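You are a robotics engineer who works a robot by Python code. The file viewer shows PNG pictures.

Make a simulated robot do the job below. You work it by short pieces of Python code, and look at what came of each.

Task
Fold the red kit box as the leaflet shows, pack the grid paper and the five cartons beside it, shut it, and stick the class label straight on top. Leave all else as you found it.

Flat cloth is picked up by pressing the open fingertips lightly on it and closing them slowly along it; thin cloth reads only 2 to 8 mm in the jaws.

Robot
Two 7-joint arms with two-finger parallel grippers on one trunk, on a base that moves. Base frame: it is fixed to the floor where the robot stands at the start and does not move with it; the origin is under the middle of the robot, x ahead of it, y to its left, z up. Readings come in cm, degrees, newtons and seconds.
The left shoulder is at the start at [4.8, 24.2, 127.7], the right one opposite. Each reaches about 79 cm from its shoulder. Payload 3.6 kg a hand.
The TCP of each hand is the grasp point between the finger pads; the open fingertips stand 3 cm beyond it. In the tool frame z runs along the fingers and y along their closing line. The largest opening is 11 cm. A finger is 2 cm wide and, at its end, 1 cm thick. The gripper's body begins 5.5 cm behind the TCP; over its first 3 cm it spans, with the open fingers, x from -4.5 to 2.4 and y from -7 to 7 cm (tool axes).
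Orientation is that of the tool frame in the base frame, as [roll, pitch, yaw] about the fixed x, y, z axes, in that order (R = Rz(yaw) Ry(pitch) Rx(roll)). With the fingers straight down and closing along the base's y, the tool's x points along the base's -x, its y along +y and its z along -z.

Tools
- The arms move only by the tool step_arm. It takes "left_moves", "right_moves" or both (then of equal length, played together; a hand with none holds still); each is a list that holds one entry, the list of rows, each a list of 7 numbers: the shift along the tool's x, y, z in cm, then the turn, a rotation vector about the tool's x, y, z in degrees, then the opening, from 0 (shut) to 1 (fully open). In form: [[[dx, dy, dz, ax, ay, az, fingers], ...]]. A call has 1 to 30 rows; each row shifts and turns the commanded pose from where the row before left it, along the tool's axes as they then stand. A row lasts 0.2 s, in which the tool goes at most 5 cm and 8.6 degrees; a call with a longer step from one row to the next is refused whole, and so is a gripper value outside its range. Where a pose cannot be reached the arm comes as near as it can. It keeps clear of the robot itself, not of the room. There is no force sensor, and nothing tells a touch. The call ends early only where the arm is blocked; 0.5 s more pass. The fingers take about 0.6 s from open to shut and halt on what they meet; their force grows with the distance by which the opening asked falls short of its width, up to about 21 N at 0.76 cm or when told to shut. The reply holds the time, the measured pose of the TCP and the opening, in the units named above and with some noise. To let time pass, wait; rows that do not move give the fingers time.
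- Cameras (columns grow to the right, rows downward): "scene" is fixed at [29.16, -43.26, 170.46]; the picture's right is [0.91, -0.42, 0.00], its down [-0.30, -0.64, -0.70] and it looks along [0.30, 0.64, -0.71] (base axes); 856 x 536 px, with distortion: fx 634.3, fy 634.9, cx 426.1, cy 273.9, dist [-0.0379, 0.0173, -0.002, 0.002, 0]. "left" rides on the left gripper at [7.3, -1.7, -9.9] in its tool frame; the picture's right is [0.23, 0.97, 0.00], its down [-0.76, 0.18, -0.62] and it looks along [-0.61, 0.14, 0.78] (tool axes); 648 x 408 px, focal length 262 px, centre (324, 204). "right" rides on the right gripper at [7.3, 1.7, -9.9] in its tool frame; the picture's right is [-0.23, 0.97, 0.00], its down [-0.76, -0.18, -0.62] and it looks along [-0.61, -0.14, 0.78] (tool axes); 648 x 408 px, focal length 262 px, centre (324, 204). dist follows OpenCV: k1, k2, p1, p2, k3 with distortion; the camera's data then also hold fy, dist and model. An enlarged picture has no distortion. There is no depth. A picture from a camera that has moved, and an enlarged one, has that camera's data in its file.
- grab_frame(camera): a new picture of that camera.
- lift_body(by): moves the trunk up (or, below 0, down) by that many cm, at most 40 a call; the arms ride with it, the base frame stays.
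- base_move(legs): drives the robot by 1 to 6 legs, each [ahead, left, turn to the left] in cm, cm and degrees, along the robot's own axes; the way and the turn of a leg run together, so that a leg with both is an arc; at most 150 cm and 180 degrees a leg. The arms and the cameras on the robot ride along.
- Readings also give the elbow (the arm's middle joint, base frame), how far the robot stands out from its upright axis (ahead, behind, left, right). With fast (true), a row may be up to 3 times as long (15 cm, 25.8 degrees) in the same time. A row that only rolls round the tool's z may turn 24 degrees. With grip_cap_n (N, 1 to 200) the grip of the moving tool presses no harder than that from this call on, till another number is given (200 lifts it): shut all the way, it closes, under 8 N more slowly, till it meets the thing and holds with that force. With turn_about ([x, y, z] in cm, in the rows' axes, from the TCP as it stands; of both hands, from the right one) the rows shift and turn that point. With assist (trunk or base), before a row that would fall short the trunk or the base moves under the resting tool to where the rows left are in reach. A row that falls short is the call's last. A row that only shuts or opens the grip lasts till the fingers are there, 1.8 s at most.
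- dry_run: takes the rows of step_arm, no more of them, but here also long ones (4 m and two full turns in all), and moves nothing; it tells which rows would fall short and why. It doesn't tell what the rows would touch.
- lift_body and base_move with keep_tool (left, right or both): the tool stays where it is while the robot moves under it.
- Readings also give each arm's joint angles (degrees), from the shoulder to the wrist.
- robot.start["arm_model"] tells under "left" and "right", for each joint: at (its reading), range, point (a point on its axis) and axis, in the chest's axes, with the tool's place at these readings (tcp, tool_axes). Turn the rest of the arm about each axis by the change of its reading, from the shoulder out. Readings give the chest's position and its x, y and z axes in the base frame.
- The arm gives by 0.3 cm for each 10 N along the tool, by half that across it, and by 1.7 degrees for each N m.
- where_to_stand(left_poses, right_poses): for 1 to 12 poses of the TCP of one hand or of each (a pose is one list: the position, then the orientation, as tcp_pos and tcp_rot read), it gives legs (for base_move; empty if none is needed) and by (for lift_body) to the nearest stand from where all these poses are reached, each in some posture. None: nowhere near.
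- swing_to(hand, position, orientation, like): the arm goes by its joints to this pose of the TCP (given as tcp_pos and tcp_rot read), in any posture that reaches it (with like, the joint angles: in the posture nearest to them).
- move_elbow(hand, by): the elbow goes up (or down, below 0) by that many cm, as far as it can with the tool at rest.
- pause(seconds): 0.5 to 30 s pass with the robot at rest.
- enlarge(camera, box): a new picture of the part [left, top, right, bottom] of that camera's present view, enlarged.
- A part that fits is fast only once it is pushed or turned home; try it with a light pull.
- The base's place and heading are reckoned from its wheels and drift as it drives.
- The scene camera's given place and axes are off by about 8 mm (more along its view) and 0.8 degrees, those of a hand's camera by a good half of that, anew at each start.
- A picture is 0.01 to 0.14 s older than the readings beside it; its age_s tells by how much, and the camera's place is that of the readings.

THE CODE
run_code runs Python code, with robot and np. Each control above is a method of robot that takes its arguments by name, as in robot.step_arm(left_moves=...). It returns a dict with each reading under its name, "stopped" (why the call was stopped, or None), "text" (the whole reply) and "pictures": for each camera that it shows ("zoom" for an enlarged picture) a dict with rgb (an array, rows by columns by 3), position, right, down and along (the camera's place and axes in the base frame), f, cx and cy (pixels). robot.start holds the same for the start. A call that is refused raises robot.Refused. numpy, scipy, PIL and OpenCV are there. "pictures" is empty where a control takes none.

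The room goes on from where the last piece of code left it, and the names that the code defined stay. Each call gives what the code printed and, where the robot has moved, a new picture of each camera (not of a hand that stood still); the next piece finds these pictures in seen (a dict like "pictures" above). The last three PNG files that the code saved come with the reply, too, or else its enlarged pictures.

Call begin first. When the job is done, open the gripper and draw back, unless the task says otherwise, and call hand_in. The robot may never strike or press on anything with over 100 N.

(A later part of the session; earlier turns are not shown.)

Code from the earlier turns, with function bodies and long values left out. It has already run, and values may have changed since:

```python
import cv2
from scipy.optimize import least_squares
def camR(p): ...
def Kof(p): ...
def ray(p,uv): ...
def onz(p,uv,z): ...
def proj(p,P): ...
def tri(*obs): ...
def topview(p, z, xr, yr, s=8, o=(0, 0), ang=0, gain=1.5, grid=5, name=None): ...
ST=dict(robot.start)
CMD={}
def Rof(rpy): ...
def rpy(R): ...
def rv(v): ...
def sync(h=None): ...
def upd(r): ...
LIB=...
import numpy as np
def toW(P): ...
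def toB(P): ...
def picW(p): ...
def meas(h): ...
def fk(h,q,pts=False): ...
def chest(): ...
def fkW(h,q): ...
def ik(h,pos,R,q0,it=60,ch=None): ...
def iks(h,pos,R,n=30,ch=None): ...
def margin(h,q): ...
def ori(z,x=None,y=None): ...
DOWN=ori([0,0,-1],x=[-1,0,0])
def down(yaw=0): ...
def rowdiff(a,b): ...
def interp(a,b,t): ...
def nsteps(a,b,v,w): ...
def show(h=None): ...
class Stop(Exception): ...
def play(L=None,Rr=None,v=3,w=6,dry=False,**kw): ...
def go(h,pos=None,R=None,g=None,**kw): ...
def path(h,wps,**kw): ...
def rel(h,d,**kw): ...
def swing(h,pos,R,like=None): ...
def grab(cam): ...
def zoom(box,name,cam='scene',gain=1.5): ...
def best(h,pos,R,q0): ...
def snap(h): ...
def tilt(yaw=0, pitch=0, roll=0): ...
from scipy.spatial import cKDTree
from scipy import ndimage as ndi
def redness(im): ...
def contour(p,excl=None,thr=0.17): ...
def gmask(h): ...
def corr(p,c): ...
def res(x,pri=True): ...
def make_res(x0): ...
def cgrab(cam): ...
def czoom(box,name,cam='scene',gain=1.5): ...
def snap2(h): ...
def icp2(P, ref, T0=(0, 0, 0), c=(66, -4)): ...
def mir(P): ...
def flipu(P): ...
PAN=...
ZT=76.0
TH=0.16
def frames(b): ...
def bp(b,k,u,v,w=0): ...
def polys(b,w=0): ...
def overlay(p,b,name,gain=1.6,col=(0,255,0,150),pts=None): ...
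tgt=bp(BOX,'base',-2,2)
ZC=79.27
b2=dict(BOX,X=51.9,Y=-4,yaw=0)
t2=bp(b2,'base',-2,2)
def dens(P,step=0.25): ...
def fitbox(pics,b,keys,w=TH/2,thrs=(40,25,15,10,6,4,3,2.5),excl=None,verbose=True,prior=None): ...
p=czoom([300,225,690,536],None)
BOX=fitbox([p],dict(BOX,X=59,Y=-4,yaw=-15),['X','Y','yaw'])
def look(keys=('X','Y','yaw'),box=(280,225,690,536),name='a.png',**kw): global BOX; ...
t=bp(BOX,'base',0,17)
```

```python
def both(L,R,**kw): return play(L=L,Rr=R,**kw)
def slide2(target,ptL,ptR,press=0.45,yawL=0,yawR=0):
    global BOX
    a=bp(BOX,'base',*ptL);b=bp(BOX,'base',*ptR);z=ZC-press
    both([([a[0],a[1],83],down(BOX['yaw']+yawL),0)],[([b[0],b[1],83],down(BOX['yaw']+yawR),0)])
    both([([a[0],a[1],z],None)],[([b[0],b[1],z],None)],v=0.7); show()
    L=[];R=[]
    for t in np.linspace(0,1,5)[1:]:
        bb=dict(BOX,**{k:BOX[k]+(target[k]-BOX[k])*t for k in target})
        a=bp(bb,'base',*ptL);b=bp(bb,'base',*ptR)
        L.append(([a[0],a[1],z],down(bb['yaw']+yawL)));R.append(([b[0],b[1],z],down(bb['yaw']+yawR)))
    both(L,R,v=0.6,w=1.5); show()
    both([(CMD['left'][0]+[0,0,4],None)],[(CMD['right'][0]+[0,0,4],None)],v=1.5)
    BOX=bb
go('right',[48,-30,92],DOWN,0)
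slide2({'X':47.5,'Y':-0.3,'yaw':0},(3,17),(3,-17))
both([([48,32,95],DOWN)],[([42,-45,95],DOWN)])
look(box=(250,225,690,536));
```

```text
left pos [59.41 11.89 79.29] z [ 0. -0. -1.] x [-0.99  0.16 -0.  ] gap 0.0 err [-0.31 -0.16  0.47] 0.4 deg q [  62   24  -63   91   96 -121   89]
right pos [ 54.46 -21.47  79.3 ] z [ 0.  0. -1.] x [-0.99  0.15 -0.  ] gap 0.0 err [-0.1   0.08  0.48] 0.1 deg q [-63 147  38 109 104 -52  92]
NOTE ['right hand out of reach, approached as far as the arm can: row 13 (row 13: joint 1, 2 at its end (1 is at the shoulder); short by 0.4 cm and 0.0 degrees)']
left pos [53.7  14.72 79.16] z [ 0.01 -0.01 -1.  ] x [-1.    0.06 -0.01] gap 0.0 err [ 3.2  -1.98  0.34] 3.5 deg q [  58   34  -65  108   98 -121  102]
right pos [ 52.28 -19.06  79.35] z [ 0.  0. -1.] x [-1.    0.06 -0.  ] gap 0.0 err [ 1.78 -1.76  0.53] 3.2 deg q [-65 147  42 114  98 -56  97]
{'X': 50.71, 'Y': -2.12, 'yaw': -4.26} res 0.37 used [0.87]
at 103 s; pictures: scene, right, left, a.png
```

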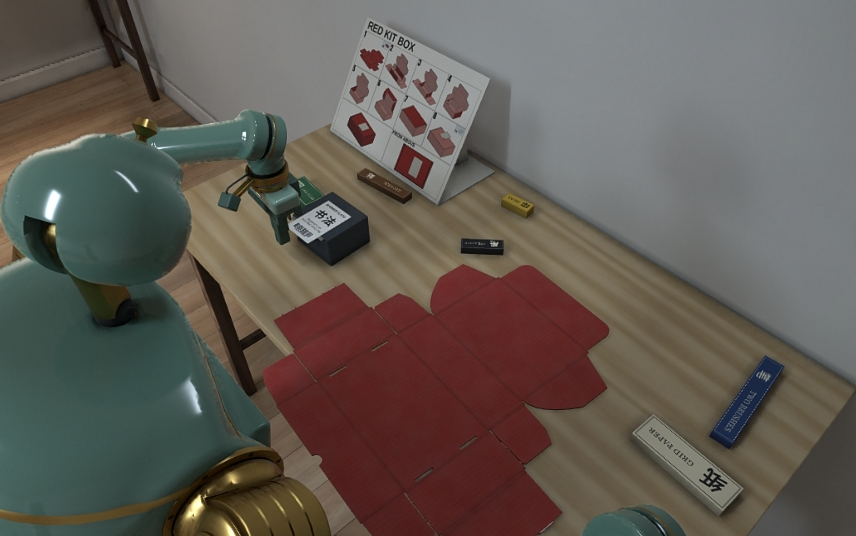

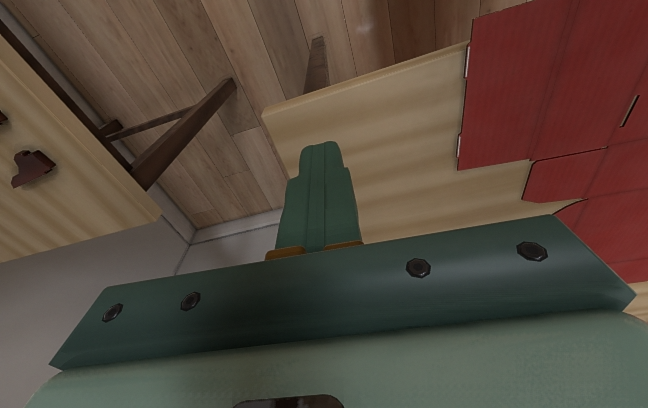

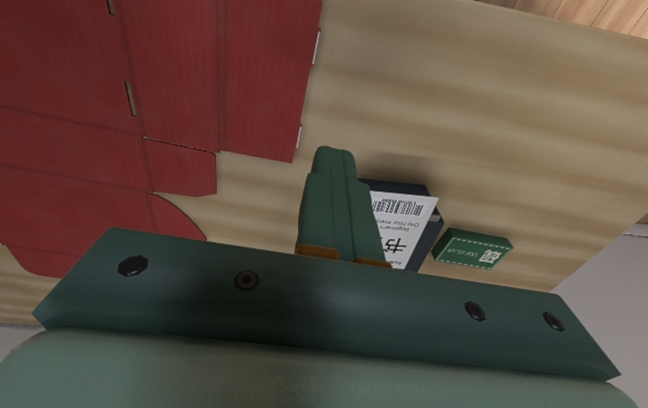

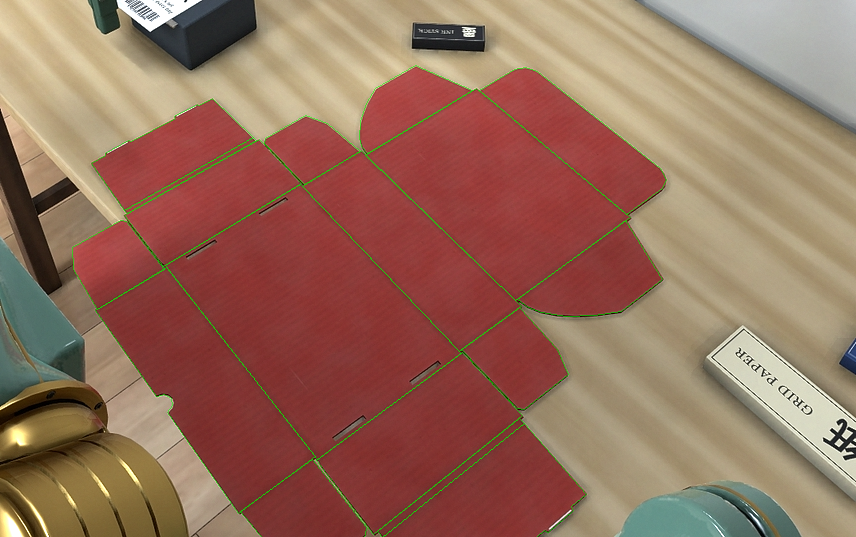

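```python
LIB=LIB.replace("if r.get('stopped'):\n            show();sync()","if r.get('stopped') or any('out of reach' in l or 'short' in l for l in extra):\n            show();sync()")
import re
i=LIB.index('def play(');j=LIB.index('def go(')
exec(LIB[i:j])
show(); sync(); show()
q=best('right',[50,-28,92],DOWN,[60,35,-65,105,98,-120,100])
swing('right',[50,-28,92],DOWN,q)
```

```text
left pos [51.8  30.49 94.89] z [-0.   -0.01 -1.  ] x [-1.    0.06  0.  ] gap 0.0 err [ 3.8  -1.51 -0.11] 3.5 deg q [  73   64  -56  121  131 -130   96]
right pos [ 42.02 -46.46  94.77] z [ 0.    0.01 -1.  ] x [-1.    0.06 -0.  ] gap 0.0 err [ 0.02 -1.46 -0.23] 3.3 deg q [ -23   71   46  125  135 -137   77]
left pos [51.8  30.49 94.89] z [-0.   -0.01 -1.  ] x [-1.    0.06  0.  ] gap 0.0 err [0. 0. 0.] 0.0 deg q [  73   64  -56  121  131 -130   96]
right pos [ 42.02 -46.46  94.77] z [ 0.    0.01 -1.  ] x [-1.    0.06 -0.  ] gap 0.0 err [0. 0. 0.] 0.0 deg q [ -23   71   46  125  135 -137   77]
right ik [  69   63  -57  127  125 -126  103] 0.02 elbow [ 32.85 -50.81 106.05]
right pos [ 50.02 -28.01  91.86] z [ 0.  0. -1.] x [-1. -0. -0.] gap 0.0 err [ 0.02 -0.01 -0.14] 0.2 deg q [  71   64  -59  127  124 -124  102]
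at 106 s; pictures: scene, right
```

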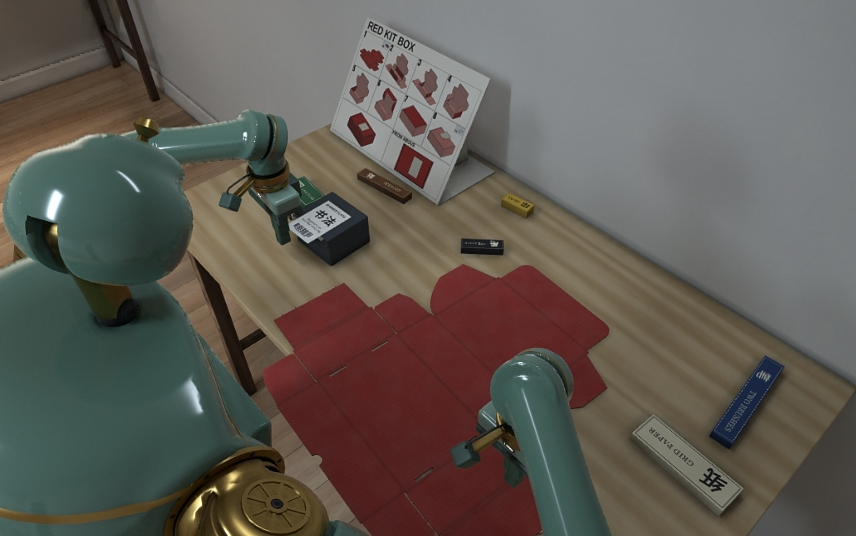

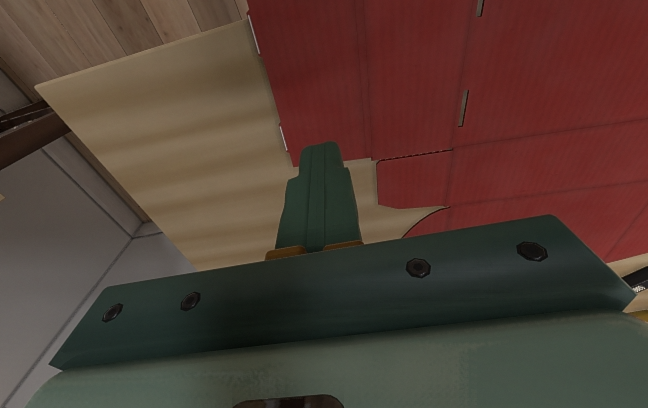

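```python
slide2({'X':47.5,'Y':-0.3,'yaw':0},(3,17),(3,-17))
both([([50,26,92],DOWN)],[([52,-36,90],DOWN)])
look(box=(250,225,690,536)); show()
```

```text
left pos [55.16 14.52 79.32] z [ 0.  0. -1.] x [-1.    0.07  0.  ] gap 0.0 err [ 0.2 -0.1  0.5] 0.3 deg q [  59   32  -64  104   98 -122   99]
right pos [ 52.34 -19.05  79.26] z [ 0.01  0.   -1.  ] x [-1.    0.07 -0.01] gap 0.0 err [-0.1   0.24  0.44] 0.4 deg q [  58   43  -66  113   97 -115  104]
left pos [50.81 16.67 79.2 ] z [ 0. -0. -1.] x [-1. -0. -0.] gap 0.0 err [ 0.31 -0.03  0.38] 0.3 deg q [  56   39  -65  116   98 -121  108]
right pos [ 50.57 -17.53  79.36] z [ 0.01  0.   -1.  ] x [-1.   -0.   -0.01] gap 0.0 err [ 0.07 -0.23  0.54] 0.3 deg q [  58   42  -68  117   97 -117  106]
{'X': 48.14, 'Y': -0.7, 'yaw': -1.29} res 0.40 used [0.79]
left pos [50.12 25.92 92.06] z [-0. -0. -1.] x [-1.  0.  0.] gap 0.0 err [ 0.12 -0.08  0.06] 0.3 deg q [  71   59  -60  126  125 -128  108]
right pos [ 51.93 -35.95  90.06] z [-0.    0.01 -1.  ] x [-1. -0.  0.] gap 0.0 err [-0.07  0.05  0.06] 0.3 deg q [  63   72  -54  117  118 -115   80]
at 115 s; pictures: scene, right, left, a.png
```

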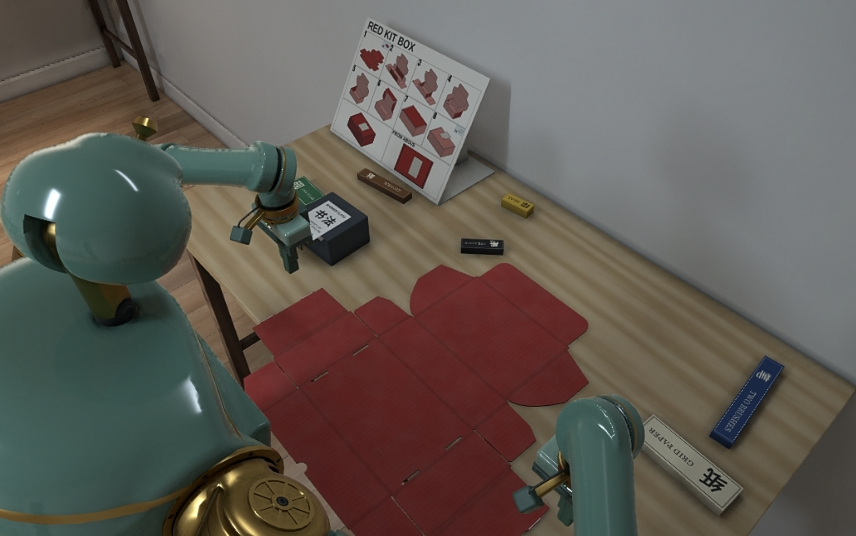

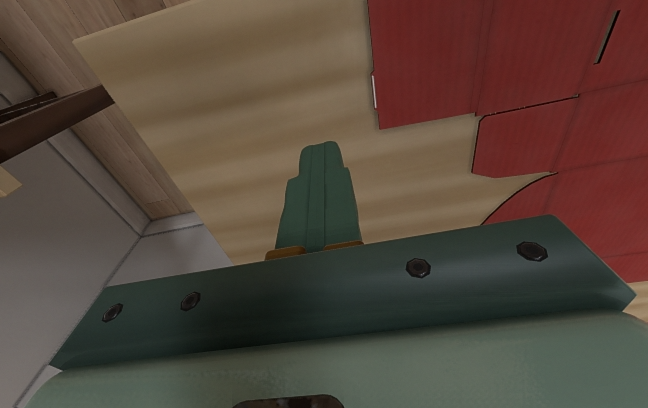

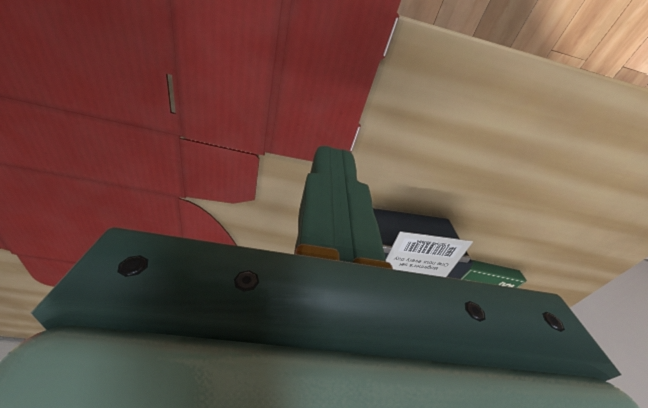

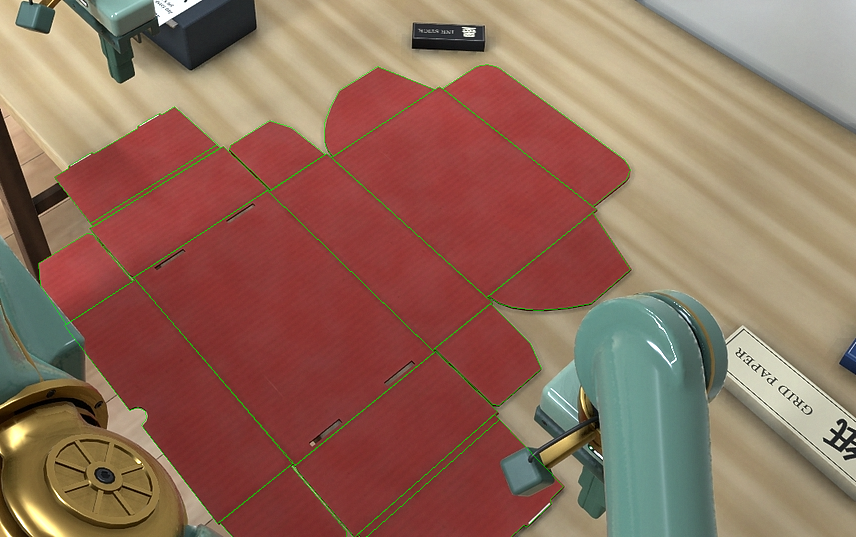

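```python
r=upd(robot.base_move(legs=[[-8,0,0]])); print(r['robot x, y, heading'],r['stands out']); sync()
def gp(b,k,tip,z,x,w=0):
    """tool pose with fingertip centre at panel point tip=(u,v), z/x dirs in the flat panel frame"""
    R,t=frames(b)[k];Rt=R@ori(z,x=x);P=R@np.array([tip[0],tip[1],w],float)+t
    return P-3.1*Rt[:,2],Rt
def track(h,poses,q0,verbose=True):
    q=np.array(q0,float);out=[];ok=True
    for i,pz in enumerate(poses):
        q,e=ik(h,pz[0],pz[1],q);out.append(q)
        if e>0.1: ok=False
        if verbose: print(i,np.round(q).astype(int),'e %.1f'%e,'elbow',fkW(h,q)[2][3],'wrist',fkW(h,q)[2][5])
    return ok,np.array(out)
def plan(h,poses,n=24,top=4,ref=0):
    res=[]
    for q in iks(h,poses[ref][0],poses[ref][1],n=n):
        ok,Q=track(h,poses[ref:],q,False)
        if ref:
            ok2,Q2=track(h,poses[:ref][::-1],q,False);ok=ok and ok2;Q=np.vstack([Q2[::-1],Q])
        if ok: res.append((min(margin(h,x) for x in Q),Q))
    res.sort(key=lambda x:-x[0])
    for m,Q in res[:top]: print('m %d'%m,np.round(Q[0]).astype(int),np.round(Q[len(Q)//2]).astype(int),np.round(Q[-1]).astype(int),'elbow',fkW(h,Q[0])[2][3],fkW(h,Q[-1])[2][3])
    if not res: print('no plan')
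    return [Q for m,Q in res]
def dirv(a): return [np.cos(np.radians(a)),np.sin(np.radians(a)),0]
for a in (0,-30):
  for sx in (1,-1):
    print(a,sx)
    P=[gp(dict(BOX,F=t),'F',(-13.2,7),dirv(a),dirv(a+90*sx)) for t in range(0,141,14)]
    plan('left',P)
print(P[0],P[-1])
```

```text
[0.87, 0.19, 17.6] [48.0, 29.3, 56.6, 60.4]
0 1
no plan
0 -1
no plan
-30 1
m 2 [ -1  40 -62 112 -97 -46  43] [ 31  41 -52 137  64 -88  -2] [  64   22  -67   66  152 -121    4] elbow [ 5.44 42.01 88.27] [34.41 33.26 96.54]
m 2 [-28  11 -20 112 -33  23 -75] [  14   25  -32  137   68 -106  -13] [  57   18  -52   66  149 -135   15] elbow [-7.77 28.93 88.1 ] [32.84 31.48 93.72]
-30 -1
no plan
(array([32.46,  8.21, 76.08]), array([[-0.52,  0.  ,  0.85],
       [-0.85,  0.  , -0.52],
       [ 0.  , -1.  ,  0.  ]])) (array([45.05,  7.93, 80.67]), array([[ 0.36, -0.64, -0.67],
       [-0.87,  0.01, -0.48],
       [ 0.32,  0.77, -0.56]]))
at 117 s; pictures: scene, right, left
```

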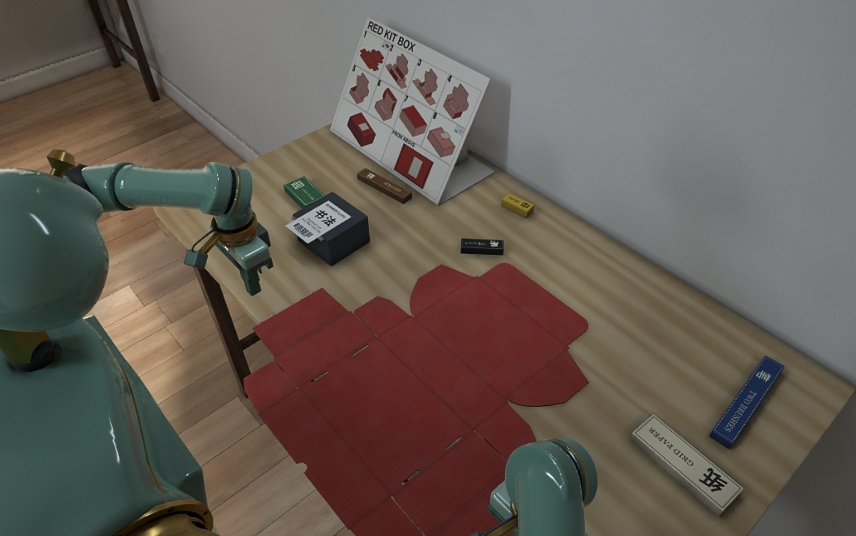

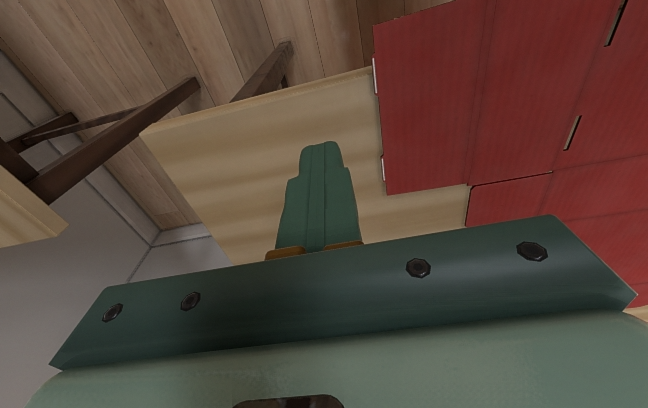

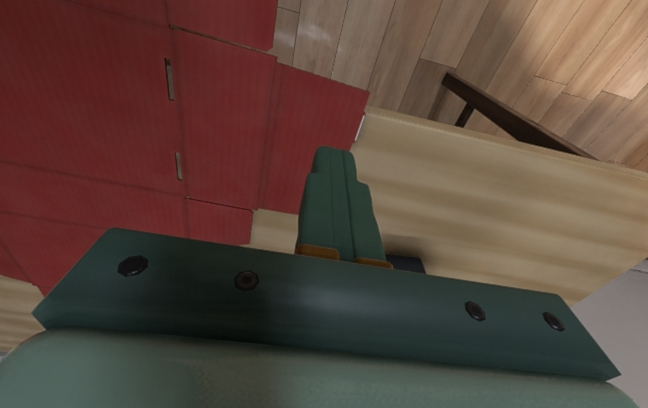

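```python
def boxpts(x,y,z,s=0.5):
    g=[np.linspace(a,b,max(2,int(np.ceil((b-a)/s))+1)) for a,b in (x,y,z)]
    G=np.stack(np.meshgrid(*g,indexing='ij'),-1);m=np.zeros(G.shape[:3],bool);m[[0,-1]]=1;m[:,[0,-1]]=1;m[:,:,[0,-1]]=1
    return G[m]
def handparts(h,g):
    a=g*5.5;s=-1 if h=='left' else 1;D={}
    for nm,sg in (('f+',1),('f-',-1)):
        P=np.vstack([boxpts((-1,1),(a,a+1),(0.5,3.1)),boxpts((-1,1),(a,a+1.6),(-4.3,0.5)),boxpts((-1.3,1.3),(a-0.0,a+1.9),(-5.5,-4.3))]);P[:,1]*=sg;D[nm]=P
    D['body']=np.vstack([boxpts((-2.4,2.4),(-6.6,6.6),(-8.5,-5.5),0.8),boxpts((-2.6,2.6),(-5.5,5.5),(-13,-8.5),1),boxpts((-4.5,-2.4),(-2.5,2.5),(-12.5,-7.5),1)])
    D['cam']=boxpts((6.3,10.2),(s*1.9-2,s*1.9+2),(-13,-9),1)
    D['wrist']=boxpts((-4.2,4.2),(-4.2,4.2),(-29,-13),1.5)
    return D
def pdist(Q,poly):
    A=np.array(poly,float);B=np.roll(A,-1,0);D=B-A;q=Q[:,None,:2]
    t=np.clip(((q-A)*D).sum(-1)/(D*D).sum(-1),0,1);d=np.linalg.norm(q-A-t[...,None]*D,axis=-1).min(1)
    with np.errstate(all='ignore'):
        ins=((((A[:,1]>q[...,1])!=(B[:,1]>q[...,1]))&(q[...,0]<D[:,0]*(q[...,1]-A[:,1])/D[:,1]+A[:,0])).sum(1)%2)==1
    return np.hypot(np.where(ins,0,d),Q[:,2])
def clear(h,pose,g,b,lim=1.0,skip=()):
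    out={};F=frames(b)
    for nm,P in handparts(h,g).items():
        W=P@pose[1].T+pose[0]
        for k,(R,t) in F.items():
            if k in skip: continue
            d=pdist((W-t)@R,PAN[k][3]).min()
            if d<lim: out[nm+':'+k]=round(float(d),1)
        m=(W[:,0]>42.6)&(W[:,1]>-54)&(W[:,1]<78)
        if m.any() and W[m,2].min()-ZT<lim: out[nm+':table']=round(float(W[m,2].min()-ZT),1)
    return out
def hh(L,gl,R,gr):
    A=np.vstack(list(handparts('left',gl).values()))@L[1].T+L[0];B=np.vstack(list(handparts('right',gr).values()))@R[1].T+R[0]
    return round(float(cKDTree(A).query(B)[0].min()),1)
def attip(P,R): return np.array(P,float)-3.1*R[:,2],R
hold=(bp(BOX,'base',2,-7)*[1,1,0]+[0,0,ZC-0.45],down(60))
Rs=tilt(-15,50)
def scoopF(t,r=6,off=1.2,v=6): return attip(bp(dict(BOX,F=t),'F',-8.75-r,v,-off),Rs)
P=[scoopF(t) for t in range(-45,136,15)]
for t,pz in zip(range(-45,136,15),P): print(t,pz[0],clear('left',pz,0,dict(BOX,F=max(0,t))),clear('right',hold,0,dict(BOX,F=max(t,0))),hh(pz,0,hold,0))
track('left',P,ST['left_joint angles']); track('right',[hold],ST['right_joint angles']);
```

```text
-45 [33.84  6.19 72.98] {'f+:F': 0.0, 'f-:F': 0.1, 'body:F': 0.4, 'body:FL': 0.4} {'f+:base': 0.1, 'f+:table': -0.3, 'f-:base': 0.1, 'f-:table': -0.3} 16.4
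-30 [32.64  6.22 74.03] {'f+:F': 0.1, 'f-:F': 0.1} {'f+:base': 0.1, 'f+:table': -0.3, 'f-:base': 0.1, 'f-:table': -0.3} 16.8
-15 [31.75  6.24 75.36] {'f+:F': 0.0, 'f-:F': 0.0} {'f+:base': 0.1, 'f+:table': -0.3, 'f-:base': 0.1, 'f-:table': -0.3} 16.5
0 [31.24  6.25 76.87] {'f+:F': 0.0, 'f-:F': 0.0} {'f+:base': 0.1, 'f+:table': -0.3, 'f-:base': 0.1, 'f-:table': -0.3} 16.0
15 [31.13  6.25 78.47] {'f+:F': 0.0, 'f-:F': 0.0} {'f+:base': 0.1, 'f+:table': -0.3, 'f-:base': 0.1, 'f-:table': -0.3} 15.3
30 [31.44  6.24 80.03] {'f+:F': 0.0, 'f-:F': 0.0} {'f+:base': 0.1, 'f+:table': -0.3, 'f-:base': 0.1, 'f-:table': -0.3} 14.4
45 [32.15  6.23 81.47] {'f+:F': 0.0, 'f-:F': 0.2} {'f+:base': 0.1, 'f+:table': -0.3, 'f-:base': 0.1, 'f-:table': -0.3} 13.3
60 [33.2   6.21 82.67] {'f+:F': 0.1, 'f-:F': 0.3} {'f+:base': 0.1, 'f+:table': -0.3, 'f-:base': 0.1, 'f-:table': -0.3} 12.1
75 [34.53  6.18 83.56] {'f+:F': 0.2, 'f-:F': 0.4} {'f+:base': 0.1, 'f+:table': -0.3, 'f-:base': 0.1, 'f-:table': -0.3} 10.9
90 [36.04  6.14 84.07] {'f+:F': 0.3, 'f-:F': 0.6} {'f+:base': 0.1, 'f+:table': -0.3, 'f-:base': 0.1, 'f-:table': -0.3} 9.7
105 [37.63  6.11 84.18] {'f+:F': 0.6, 'f-:F': 0.8} {'f+:base': 0.1, 'f+:table': -0.3, 'f-:base': 0.1, 'f-:table': -0.3} 8.6
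120 [39.2   6.07 83.87] {'f+:F': 0.8} {'f+:base': 0.1, 'f+:table': -0.3, 'f-:base': 0.1, 'f-:table': -0.3, 'body:F': 1.0} 7.8
135 [40.63  6.04 83.16] {'f+:F': 0.9} {'f+:base': 0.1, 'f+:table': -0.3, 'f-:base': 0.1, 'f-:table': -0.3} 7.4
0 [ 29  33 -89 124  -2 -94 107] e 0.0 elbow [18.43 38.79 87.32] wrist [19.79  9.96 85.19]
1 [ 28  33 -89 127  -2 -97 107] e 0.0 elbow [17.69 38.9  87.15] wrist [18.58  9.99 86.24]
2 [  27   33  -89  130   -1 -100  106] e 0.0 elbow [17.1  38.94 87.  ] wrist [17.69 10.01 87.57]
3 [  26   33  -88  133    0 -103  105] e 0.0 elbow [16.7  38.87 86.85] wrist [17.18 10.02 89.08]
4 [  25   33  -87  136    2 -106  104] e 0.0 elbow [16.52 38.69 86.71] wrist [17.07 10.02 90.67]
5 [  25   32  -85  139    5 -109  103] e 0.0 elbow [16.6  38.39 86.57] wrist [17.38 10.02 92.24]
6 [  25   32  -82  141    8 -112  102] e 0.0 elbow [16.94 38.01 86.46] wrist [18.09 10.   93.67]
7 [  26   31  -80  142   12 -113  100] e 0.0 elbow [17.54 37.61 86.42] wrist [19.14  9.98 94.88]
8 [  28   30  -77  142   15 -114   99] e 0.0 elbow [18.37 37.29 86.51] wrist [20.47  9.94 95.77]
9 [  29   30  -75  141   18 -114   98] e 0.0 elbow [19.35 37.11 86.76] wrist [21.98  9.91 96.28]
10 [  31   29  -73  140   21 -112   97] e 0.0 elbow [20.37 37.11 87.14] wrist [23.57  9.87 96.39]
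11 [  34   30  -72  137   22 -110   96] e 0.0 elbow [21.33 37.25 87.62] wrist [25.14  9.84 96.08]
12 [  35   30  -72  135   22 -106   96] e 0.0 elbow [22.11 37.46 88.09] wrist [26.57  9.8  95.38]
0 [  60   19  -63   92   95 -124   44] e 0.0 elbow [ 34.01 -31.69  94.73] wrist [49.97 -7.74 97.82]
at 117 s; pictures: none, as the robot has not moved
```

```python
r=upd(robot.lift_body(by=6)); sync()
go('right',hold[0]+[0,0,6],hold[1],0)
Rs=tilt(-15,68)
e=bp(BOX,'F',-14.3,6)
P=[attip([e[0]-6,e[1]+1,80],Rs),attip([e[0]-6,e[1]+1,72.5],Rs),attip([e[0],e[1],72.5],Rs)]
for pz in P: print(pz[0],clear('left',pz,0,BOX,2))
ok,Q=track('left',[(np.array([30,16,90.]),tilt(-10,35))]+P,ST['left_joint angles'])
path('left',[([30,16,90],tilt(-10,35),0)]+P); show()
```

```text
[25.21  7.37 81.16] {}
[25.21  7.37 73.66] {}
[31.21  6.37 73.66] {'f+:F': 1.1, 'f-:F': 1.2}
0 [  55   52  -99  142   46 -119  128] e 9.5 elbow [ 23.11  47.29 104.96] wrist [ 23.48  18.66 100.79]
1 [  38   29 -123  123  -13 -123  143] e 0.0 elbow [20.7  37.33 94.28] wrist [ 8.19 11.93 88.28]
2 [  36   25 -125  106  -16 -116  151] e 0.0 elbow [20.09 35.3  93.04] wrist [ 8.19 11.93 80.8 ]
3 [  43   23 -124  104  -12 -108  150] e 0.0 elbow [23.68 34.49 94.66] wrist [14.19 10.93 80.79]
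NOTE ['left hand out of reach, approached as far as the arm can: row 4 (row 4: joint 4 at its end (1 is at the shoulder); short by 1.5 cm and 3.0 degrees)']
left pos [36.16 21.08 94.08] z [ 0.29 -0.04 -0.96] x [-0.95  0.08 -0.29] gap 0.0 err [ 4.96 14.71 20.42] 52.0 deg q [  75   60  -84  144   88 -104  111]
right pos [50.02 -7.63 84.86] z [ 0. -0. -1.] x [-0.5  -0.87 -0.  ] gap 0.0 err [0.03 0.11 0.04] 0.2 deg q [  64   19  -70   87   96 -115   39]
Traceback (most recent call last):
  File "code24", line 8, in <module>
    path('left',[([30,16,90],tilt(-10,35),0)]+P); show()
    ~~~~^^^^^^^^^^^^^^^^^^^^^^^^^^^^^^^^^^^^^^^^
Stop: None
at 122 s; pictures: scene, right, left
```

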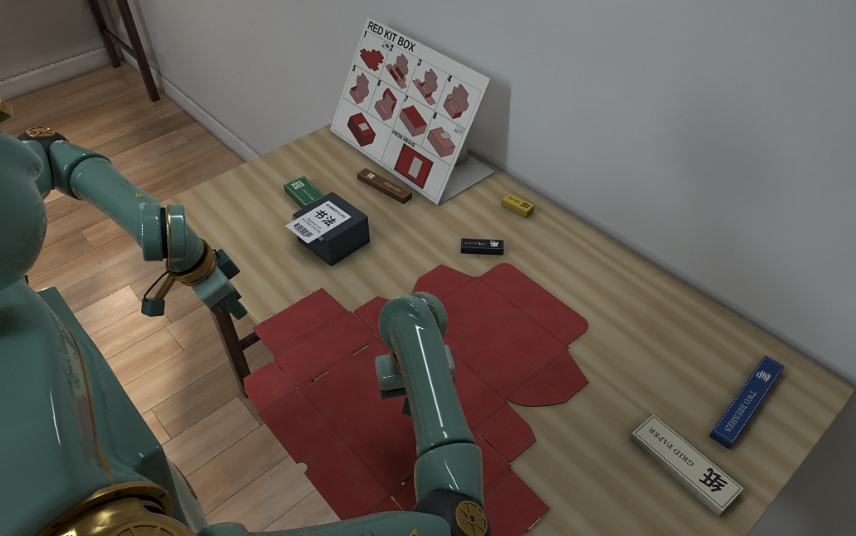

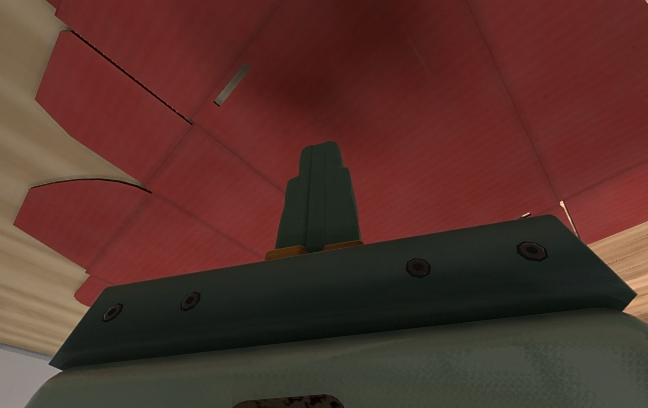

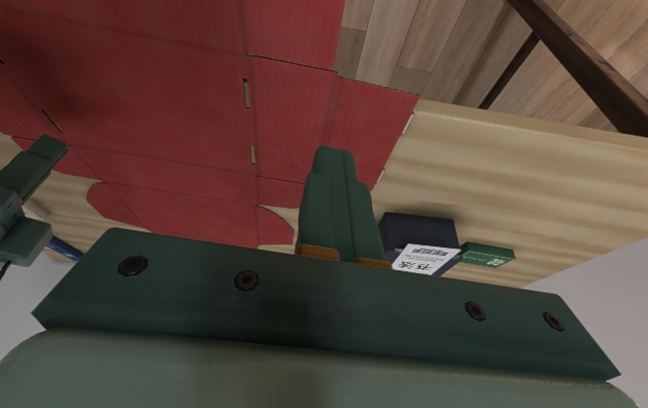

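```python
LIB=LIB.replace("def play(L=None,Rr=None,v=3,w=6,dry=False,**kw):","def play(L=None,Rr=None,v=3,w=6,dry=False,check=True,**kw):")
LIB=LIB.replace("    if dry:\n","""    if check:
        for k in W:
            q=np.array(ST[k+'_joint angles'],float)
            for i,(pz,gg) in enumerate(poses[k]):
                q,e=ik(k,pz[0],pz[1],q,it=25)
                if e>0.5: raise Stop('precheck %s row %d/%d e=%.1f q=%s pos=%s'%(k,i,N,e,np.round(q),pz[0]))
    if dry:
""")
i=LIB.index('def play(');j=LIB.index('def go(');exec(LIB[i:j])
r=upd(robot.base_move(legs=[[-6,0,0]])); print(r['robot x, y, heading'],r['stands out']); sync()
go('right',hold[0]+[0,0,6],hold[1],0)
path('left',[([33,15,85],tilt(-5,15),0)]+P); show()
```

```text
[-4.8, -1.49, 17.9] [55.1, 31.2, 56.2, 39.1]
left pos [31.17  6.41 73.59] z [ 0.9  -0.24 -0.38] x [-0.36  0.1  -0.93] gap 0.0 err [-0.04  0.04 -0.07] 0.2 deg q [  45   26 -115  101  -17  -94  141]
right pos [49.98 -7.84 84.69] z [ 0. -0. -1.] x [-0.5  -0.87  0.  ] gap 0.0 err [-0.   -0.1  -0.13] 0.2 deg q [  67   13  -67   68   93 -111   26]
at 129 s; pictures: scene, left
```

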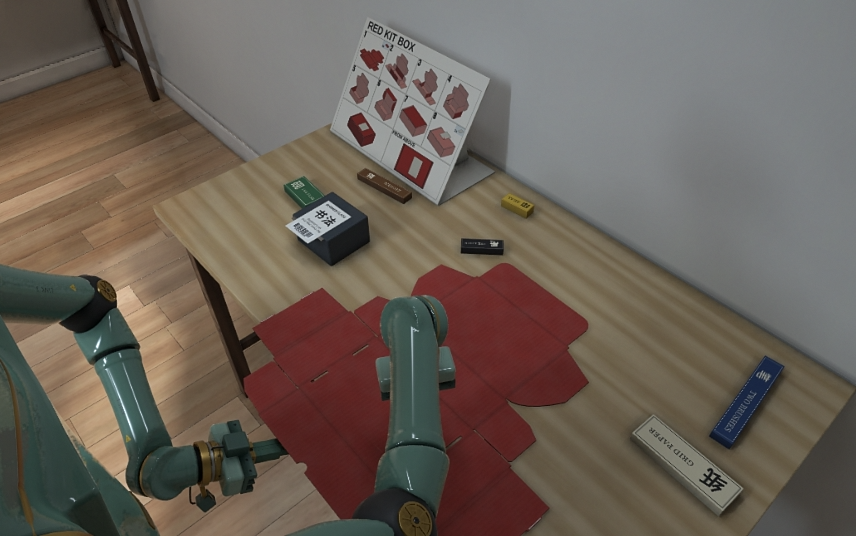

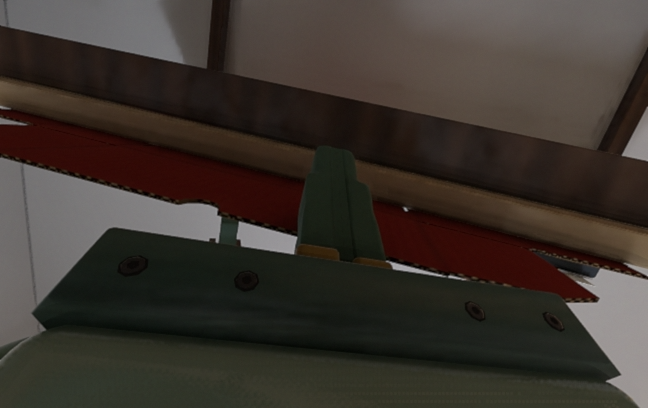

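```python
go('right',hold[0]+[0,0,1.2]); go('right',hold[0],v=0.6); show('right')
def scoopF(t,r=6,off=1.0,v=6):
    pit=np.interp(t,[0,45,120],[68,62,50])
    return attip(bp(dict(BOX,F=t),'F',-8.75-r,v,-off),tilt(-15,pit))
path('left',[scoopF(t) for t in range(-10,91,10)],v=1); show()
p1=czoom((200,225,600,536),None); overlay(p1,dict(BOX,F=90),'a.png')
path('left',[scoopF(t) for t in (80,70,60,50,40,30,20)],v=1)
p2=czoom((200,225,600,536),None)
b=fitbox([p2],dict(BOX,F=50),['X','Y','yaw','F']); overlay(p2,b,'b.png')
```

```text
right pos [50.03 -7.77 79.4 ] z [ 0. -0. -1.] x [-0.5  -0.87  0.  ] gap 0.0 err [ 0.04 -0.03  0.58] 0.3 deg q [  63   10  -68   60   84 -102   17]
left pos [35.77  6.3  83.87] z [ 0.79 -0.21 -0.58] x [-0.56  0.15 -0.81] gap 0.0 err [-0.31  0.12  0.  ] 0.4 deg q [  58   32 -104  122   15  -94  121]
right pos [50.2  -7.75 79.44] z [ 0.01  0.   -1.  ] x [-0.5  -0.87 -0.01] gap 0.0 err [ 0.21 -0.01  0.62] 0.6 deg q [  63   10  -68   59   84 -101   17]
{'X': 48.5, 'Y': -0.55, 'yaw': -2.68, 'F': 45.23} res 0.38 used [0.64]
at 139 s; pictures: scene, right, left, a.png, b.png
```

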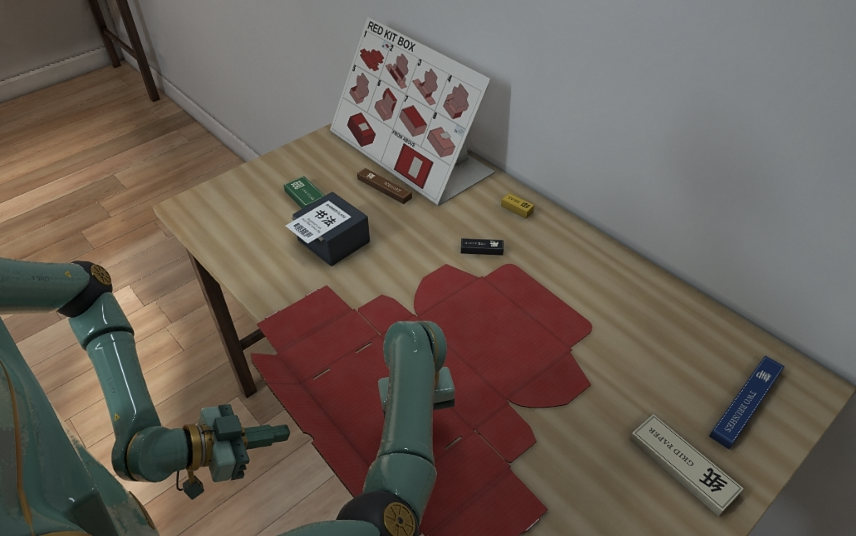

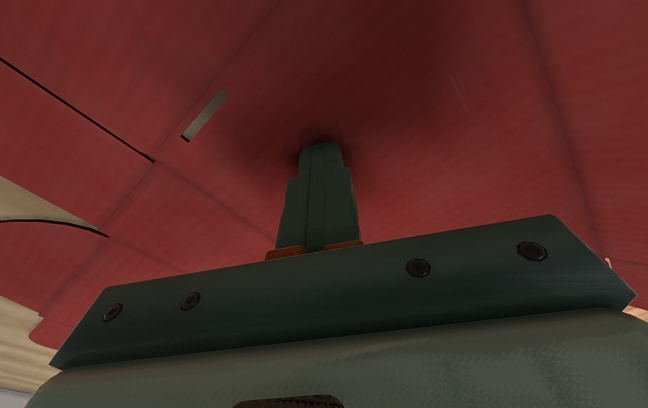

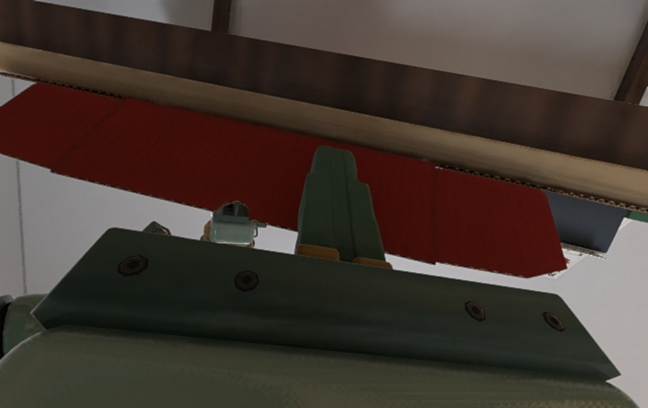

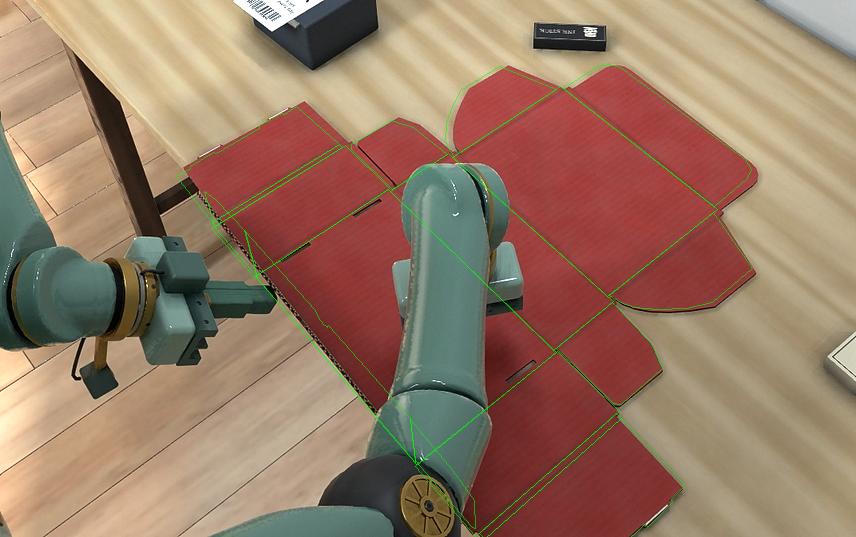

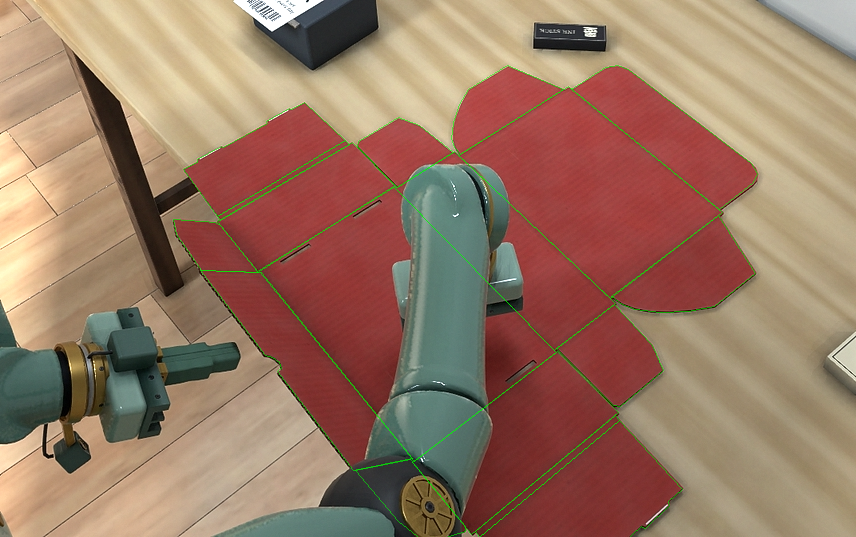

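```python
BOX=b
def scoopF(t,r=6,off=0.4,v=2):
    pit=np.interp(t,[0,45,120],[68,62,55])
    return attip(bp(dict(BOX,F=t),'F',-8.75-r,v,-off),tilt(-15,pit))
for t in (90,105,120): print(t,clear('left',scoopF(t),0,dict(BOX,F=t)),clear('right',hold,0,dict(BOX,F=t)),hh(scoopF(t),0,hold,0))
path('left',[scoopF(t) for t in range(20,121,10)],v=1); show()
p1=czoom((200,225,600,536),None); b1=fitbox([p1],dict(BOX,F=118),['X','Y','yaw','F']); overlay(p1,b1,'a.png')
path('left',[scoopF(t) for t in (110,100,90,80,70,60,50)],v=1)
p2=czoom((200,225,600,536),None)
b=fitbox([p2],dict(b1,F=88),['X','Y','yaw','F']); overlay(p2,b,'b.png')
```

```text
90 {'f+:F': 0.0, 'f-:F': 0.0} {'f+:base': 0.1, 'f+:table': -0.3, 'f-:base': 0.1, 'f-:table': -0.3} 6.7
105 {'f+:F': 0.0, 'f-:F': 0.1} {'f+:base': 0.1, 'f+:table': -0.3, 'f-:base': 0.1, 'f-:table': -0.3} 5.4
120 {'f+:F': 0.1, 'f-:F': 0.3} {'f+:base': 0.1, 'f+:table': -0.3, 'f-:base': 0.1, 'f-:table': -0.3, 'body:F': 1.0} 4.5
left pos [39.67  2.53 83.44] z [ 0.79 -0.21 -0.57] x [-0.55  0.15 -0.82] gap 0.0 err [-0.37  0.15  0.19] 0.2 deg q [  60   24 -101  112   18  -90  118]
right pos [50.21 -7.8  79.3 ] z [ 0.01  0.   -1.  ] x [-0.5  -0.87 -0.01] gap 0.0 err [ 0.23 -0.06  0.48] 0.6 deg q [  63   10  -68   60   84 -101   17]
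{'X': 48.59, 'Y': -0.6, 'yaw': -3.14, 'F': 112.5} res 0.48 used [0.66]
{'X': 48.57, 'Y': -0.61, 'yaw': -3.11, 'F': 100.4} res 0.41 used [0.57]
at 148 s; pictures: scene, left, a.png, b.png
```

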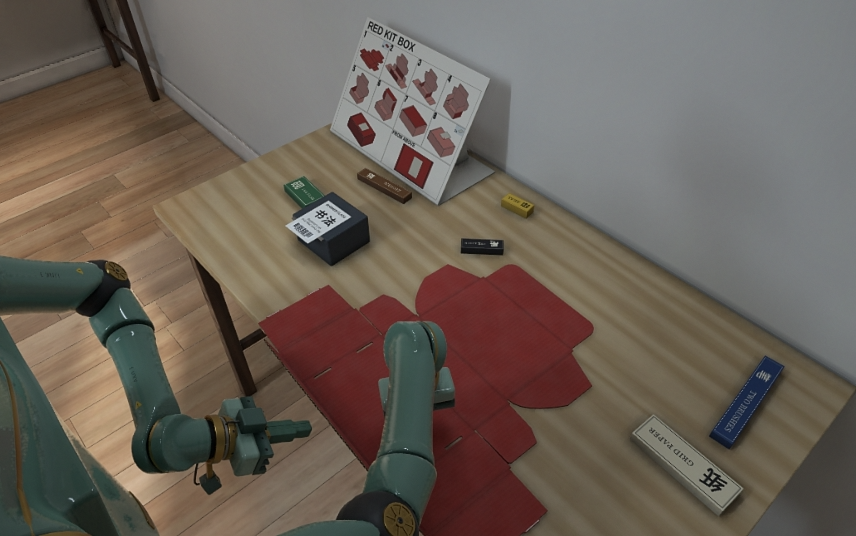

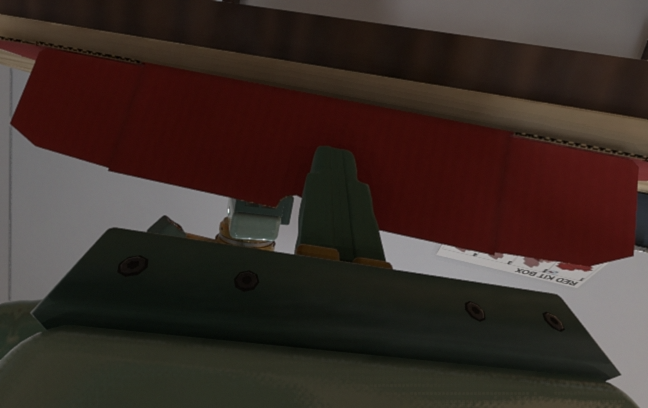

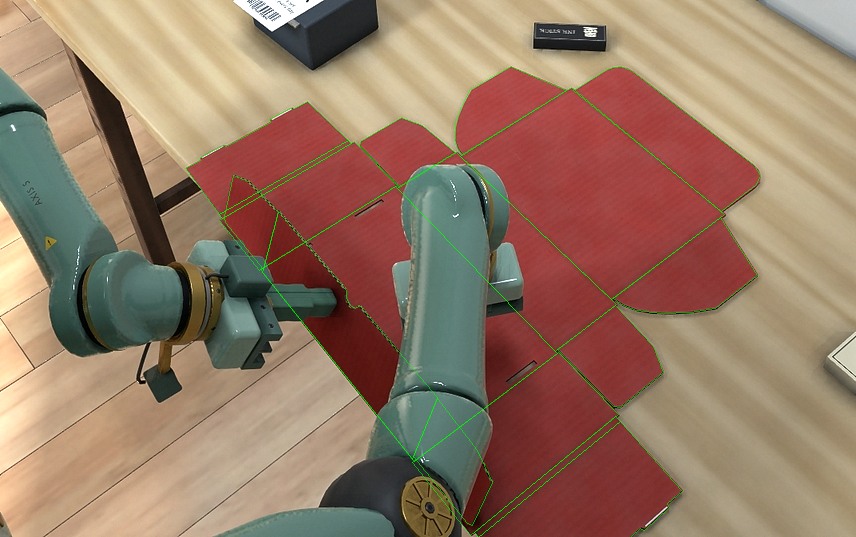

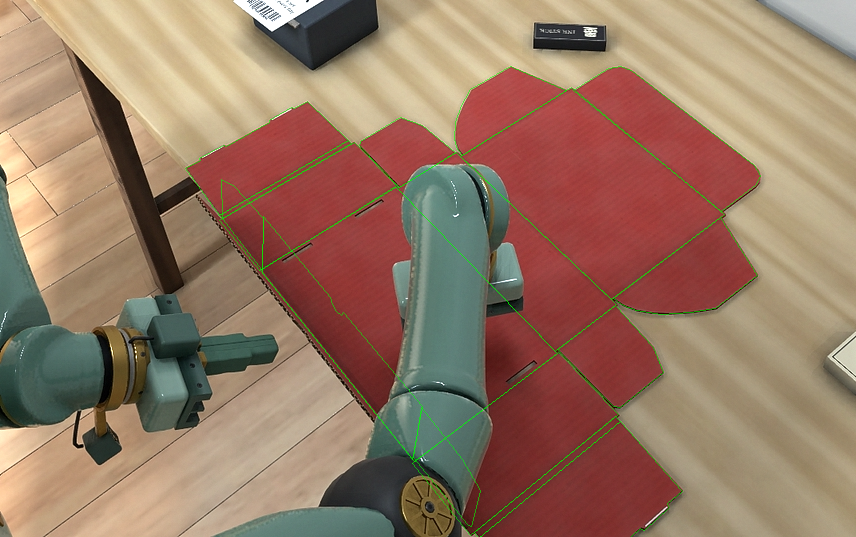

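```python
def robmask(im):
    f=cv2.GaussianBlur(im.astype(np.float32),(0,0),1.0)
    m=(f[...,1]>f[...,0]*1.12+2)&(f[...,1]>=f[...,2]*0.93)
    m=ndi.binary_opening(m,iterations=1)
    return ndi.binary_dilation(m,iterations=5)
def G(cam):
    p=cgrab(cam);p['excl']=robmask(p['rgb']);return p
def Z(box,cam='scene'):
    p=czoom(box,None,cam);p['excl']=robmask(p['rgb']);return p
pl=G('left'); ps=Z((200,225,600,536))
BOX=dict(b,F=72)
b=fitbox([pl],BOX,['F'],w=0); b=fitbox([ps],BOX,['F'],thrs=(8,5,3)); overlay(pl,b,'a.png')
path('left',[scoopF(t) for t in range(60,121,10)],v=1.5)
b1=fitbox([Z((200,225,600,536))],dict(BOX,F=112),['F'],thrs=(15,8,5,3))
robot.pause(seconds=25)
path('left',[scoopF(t) for t in (110,100,90,80,70,60,50)],v=1.5)
pl=G('left'); ps=Z((200,225,600,536))
b=fitbox([pl],BOX,['F'],w=0); b=fitbox([ps],BOX,['F'],thrs=(8,5,3)); overlay(ps,b,'b.png')
robot.pause(seconds=20)
pl=G('left');b=fitbox([pl],BOX,['F'],w=0)
```

```text
{'F': 77.33} res 1.33 used [0.32]
{'F': 74.14} res 0.35 used [0.78]
{'F': 113.73} res 0.44 used [0.84]
{'F': 97.91} res 0.66 used [0.55]
{'F': 72.65} res 0.37 used [0.63]
{'F': 97.57} res 0.73 used [0.55]
at 197 s; pictures: scene, a.png, b.png
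```

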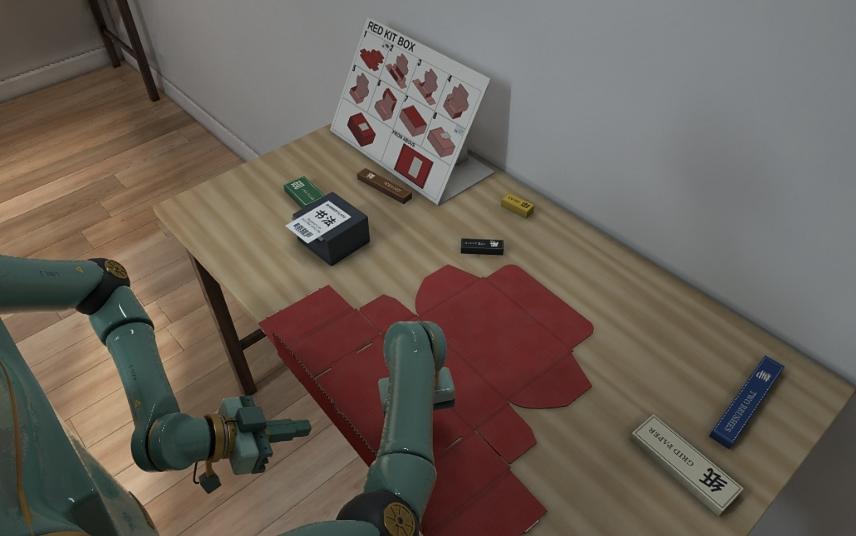

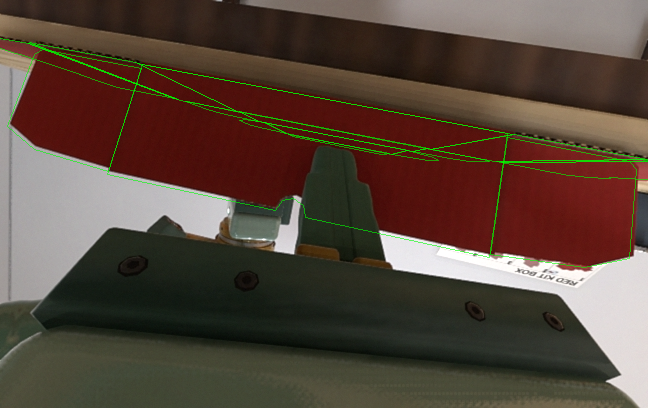

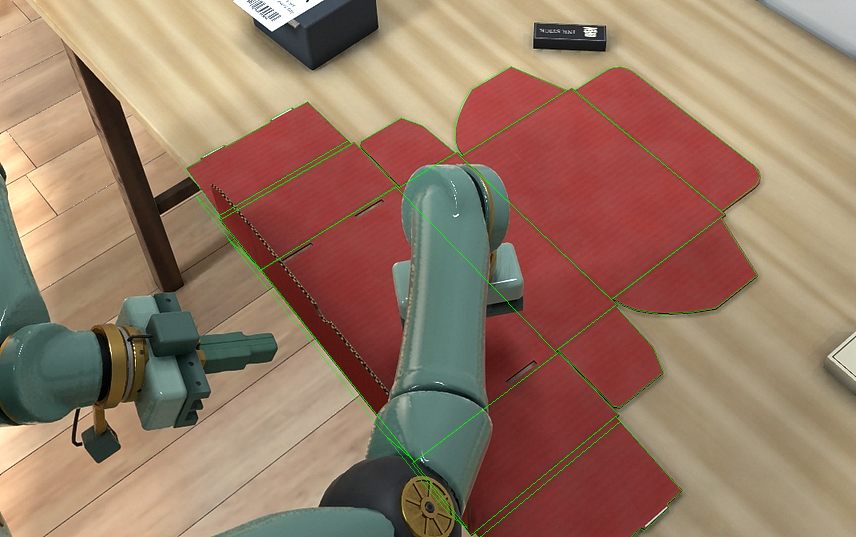

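```python
def fitpts(b,obs,keys,verbose=True):
    """obs: (pic,panel,(u,v),(px,py))"""
    def f(x):
        bb=dict(b,**dict(zip(keys,x)));return np.concatenate([proj(p,bp(bb,k,*uv))-np.array(px)-.5 for p,k,uv,px in obs])
    s=least_squares(f,[b.get(k,0.) for k in keys],diff_step=None,x_scale=1.0)
    bb=dict(b,**{k:float(v) for k,v in zip(keys,s.x)})
    if verbose: print({k:round(bb[k],2) for k in keys},'res',np.round(s.fun,1))
    return bb
ps=Z((255,315,395,475))
overlay(ps,dict(BOX,F=91),'a.png',gain=2.2)
```

```text
at 197 s; pictures: a.png
```

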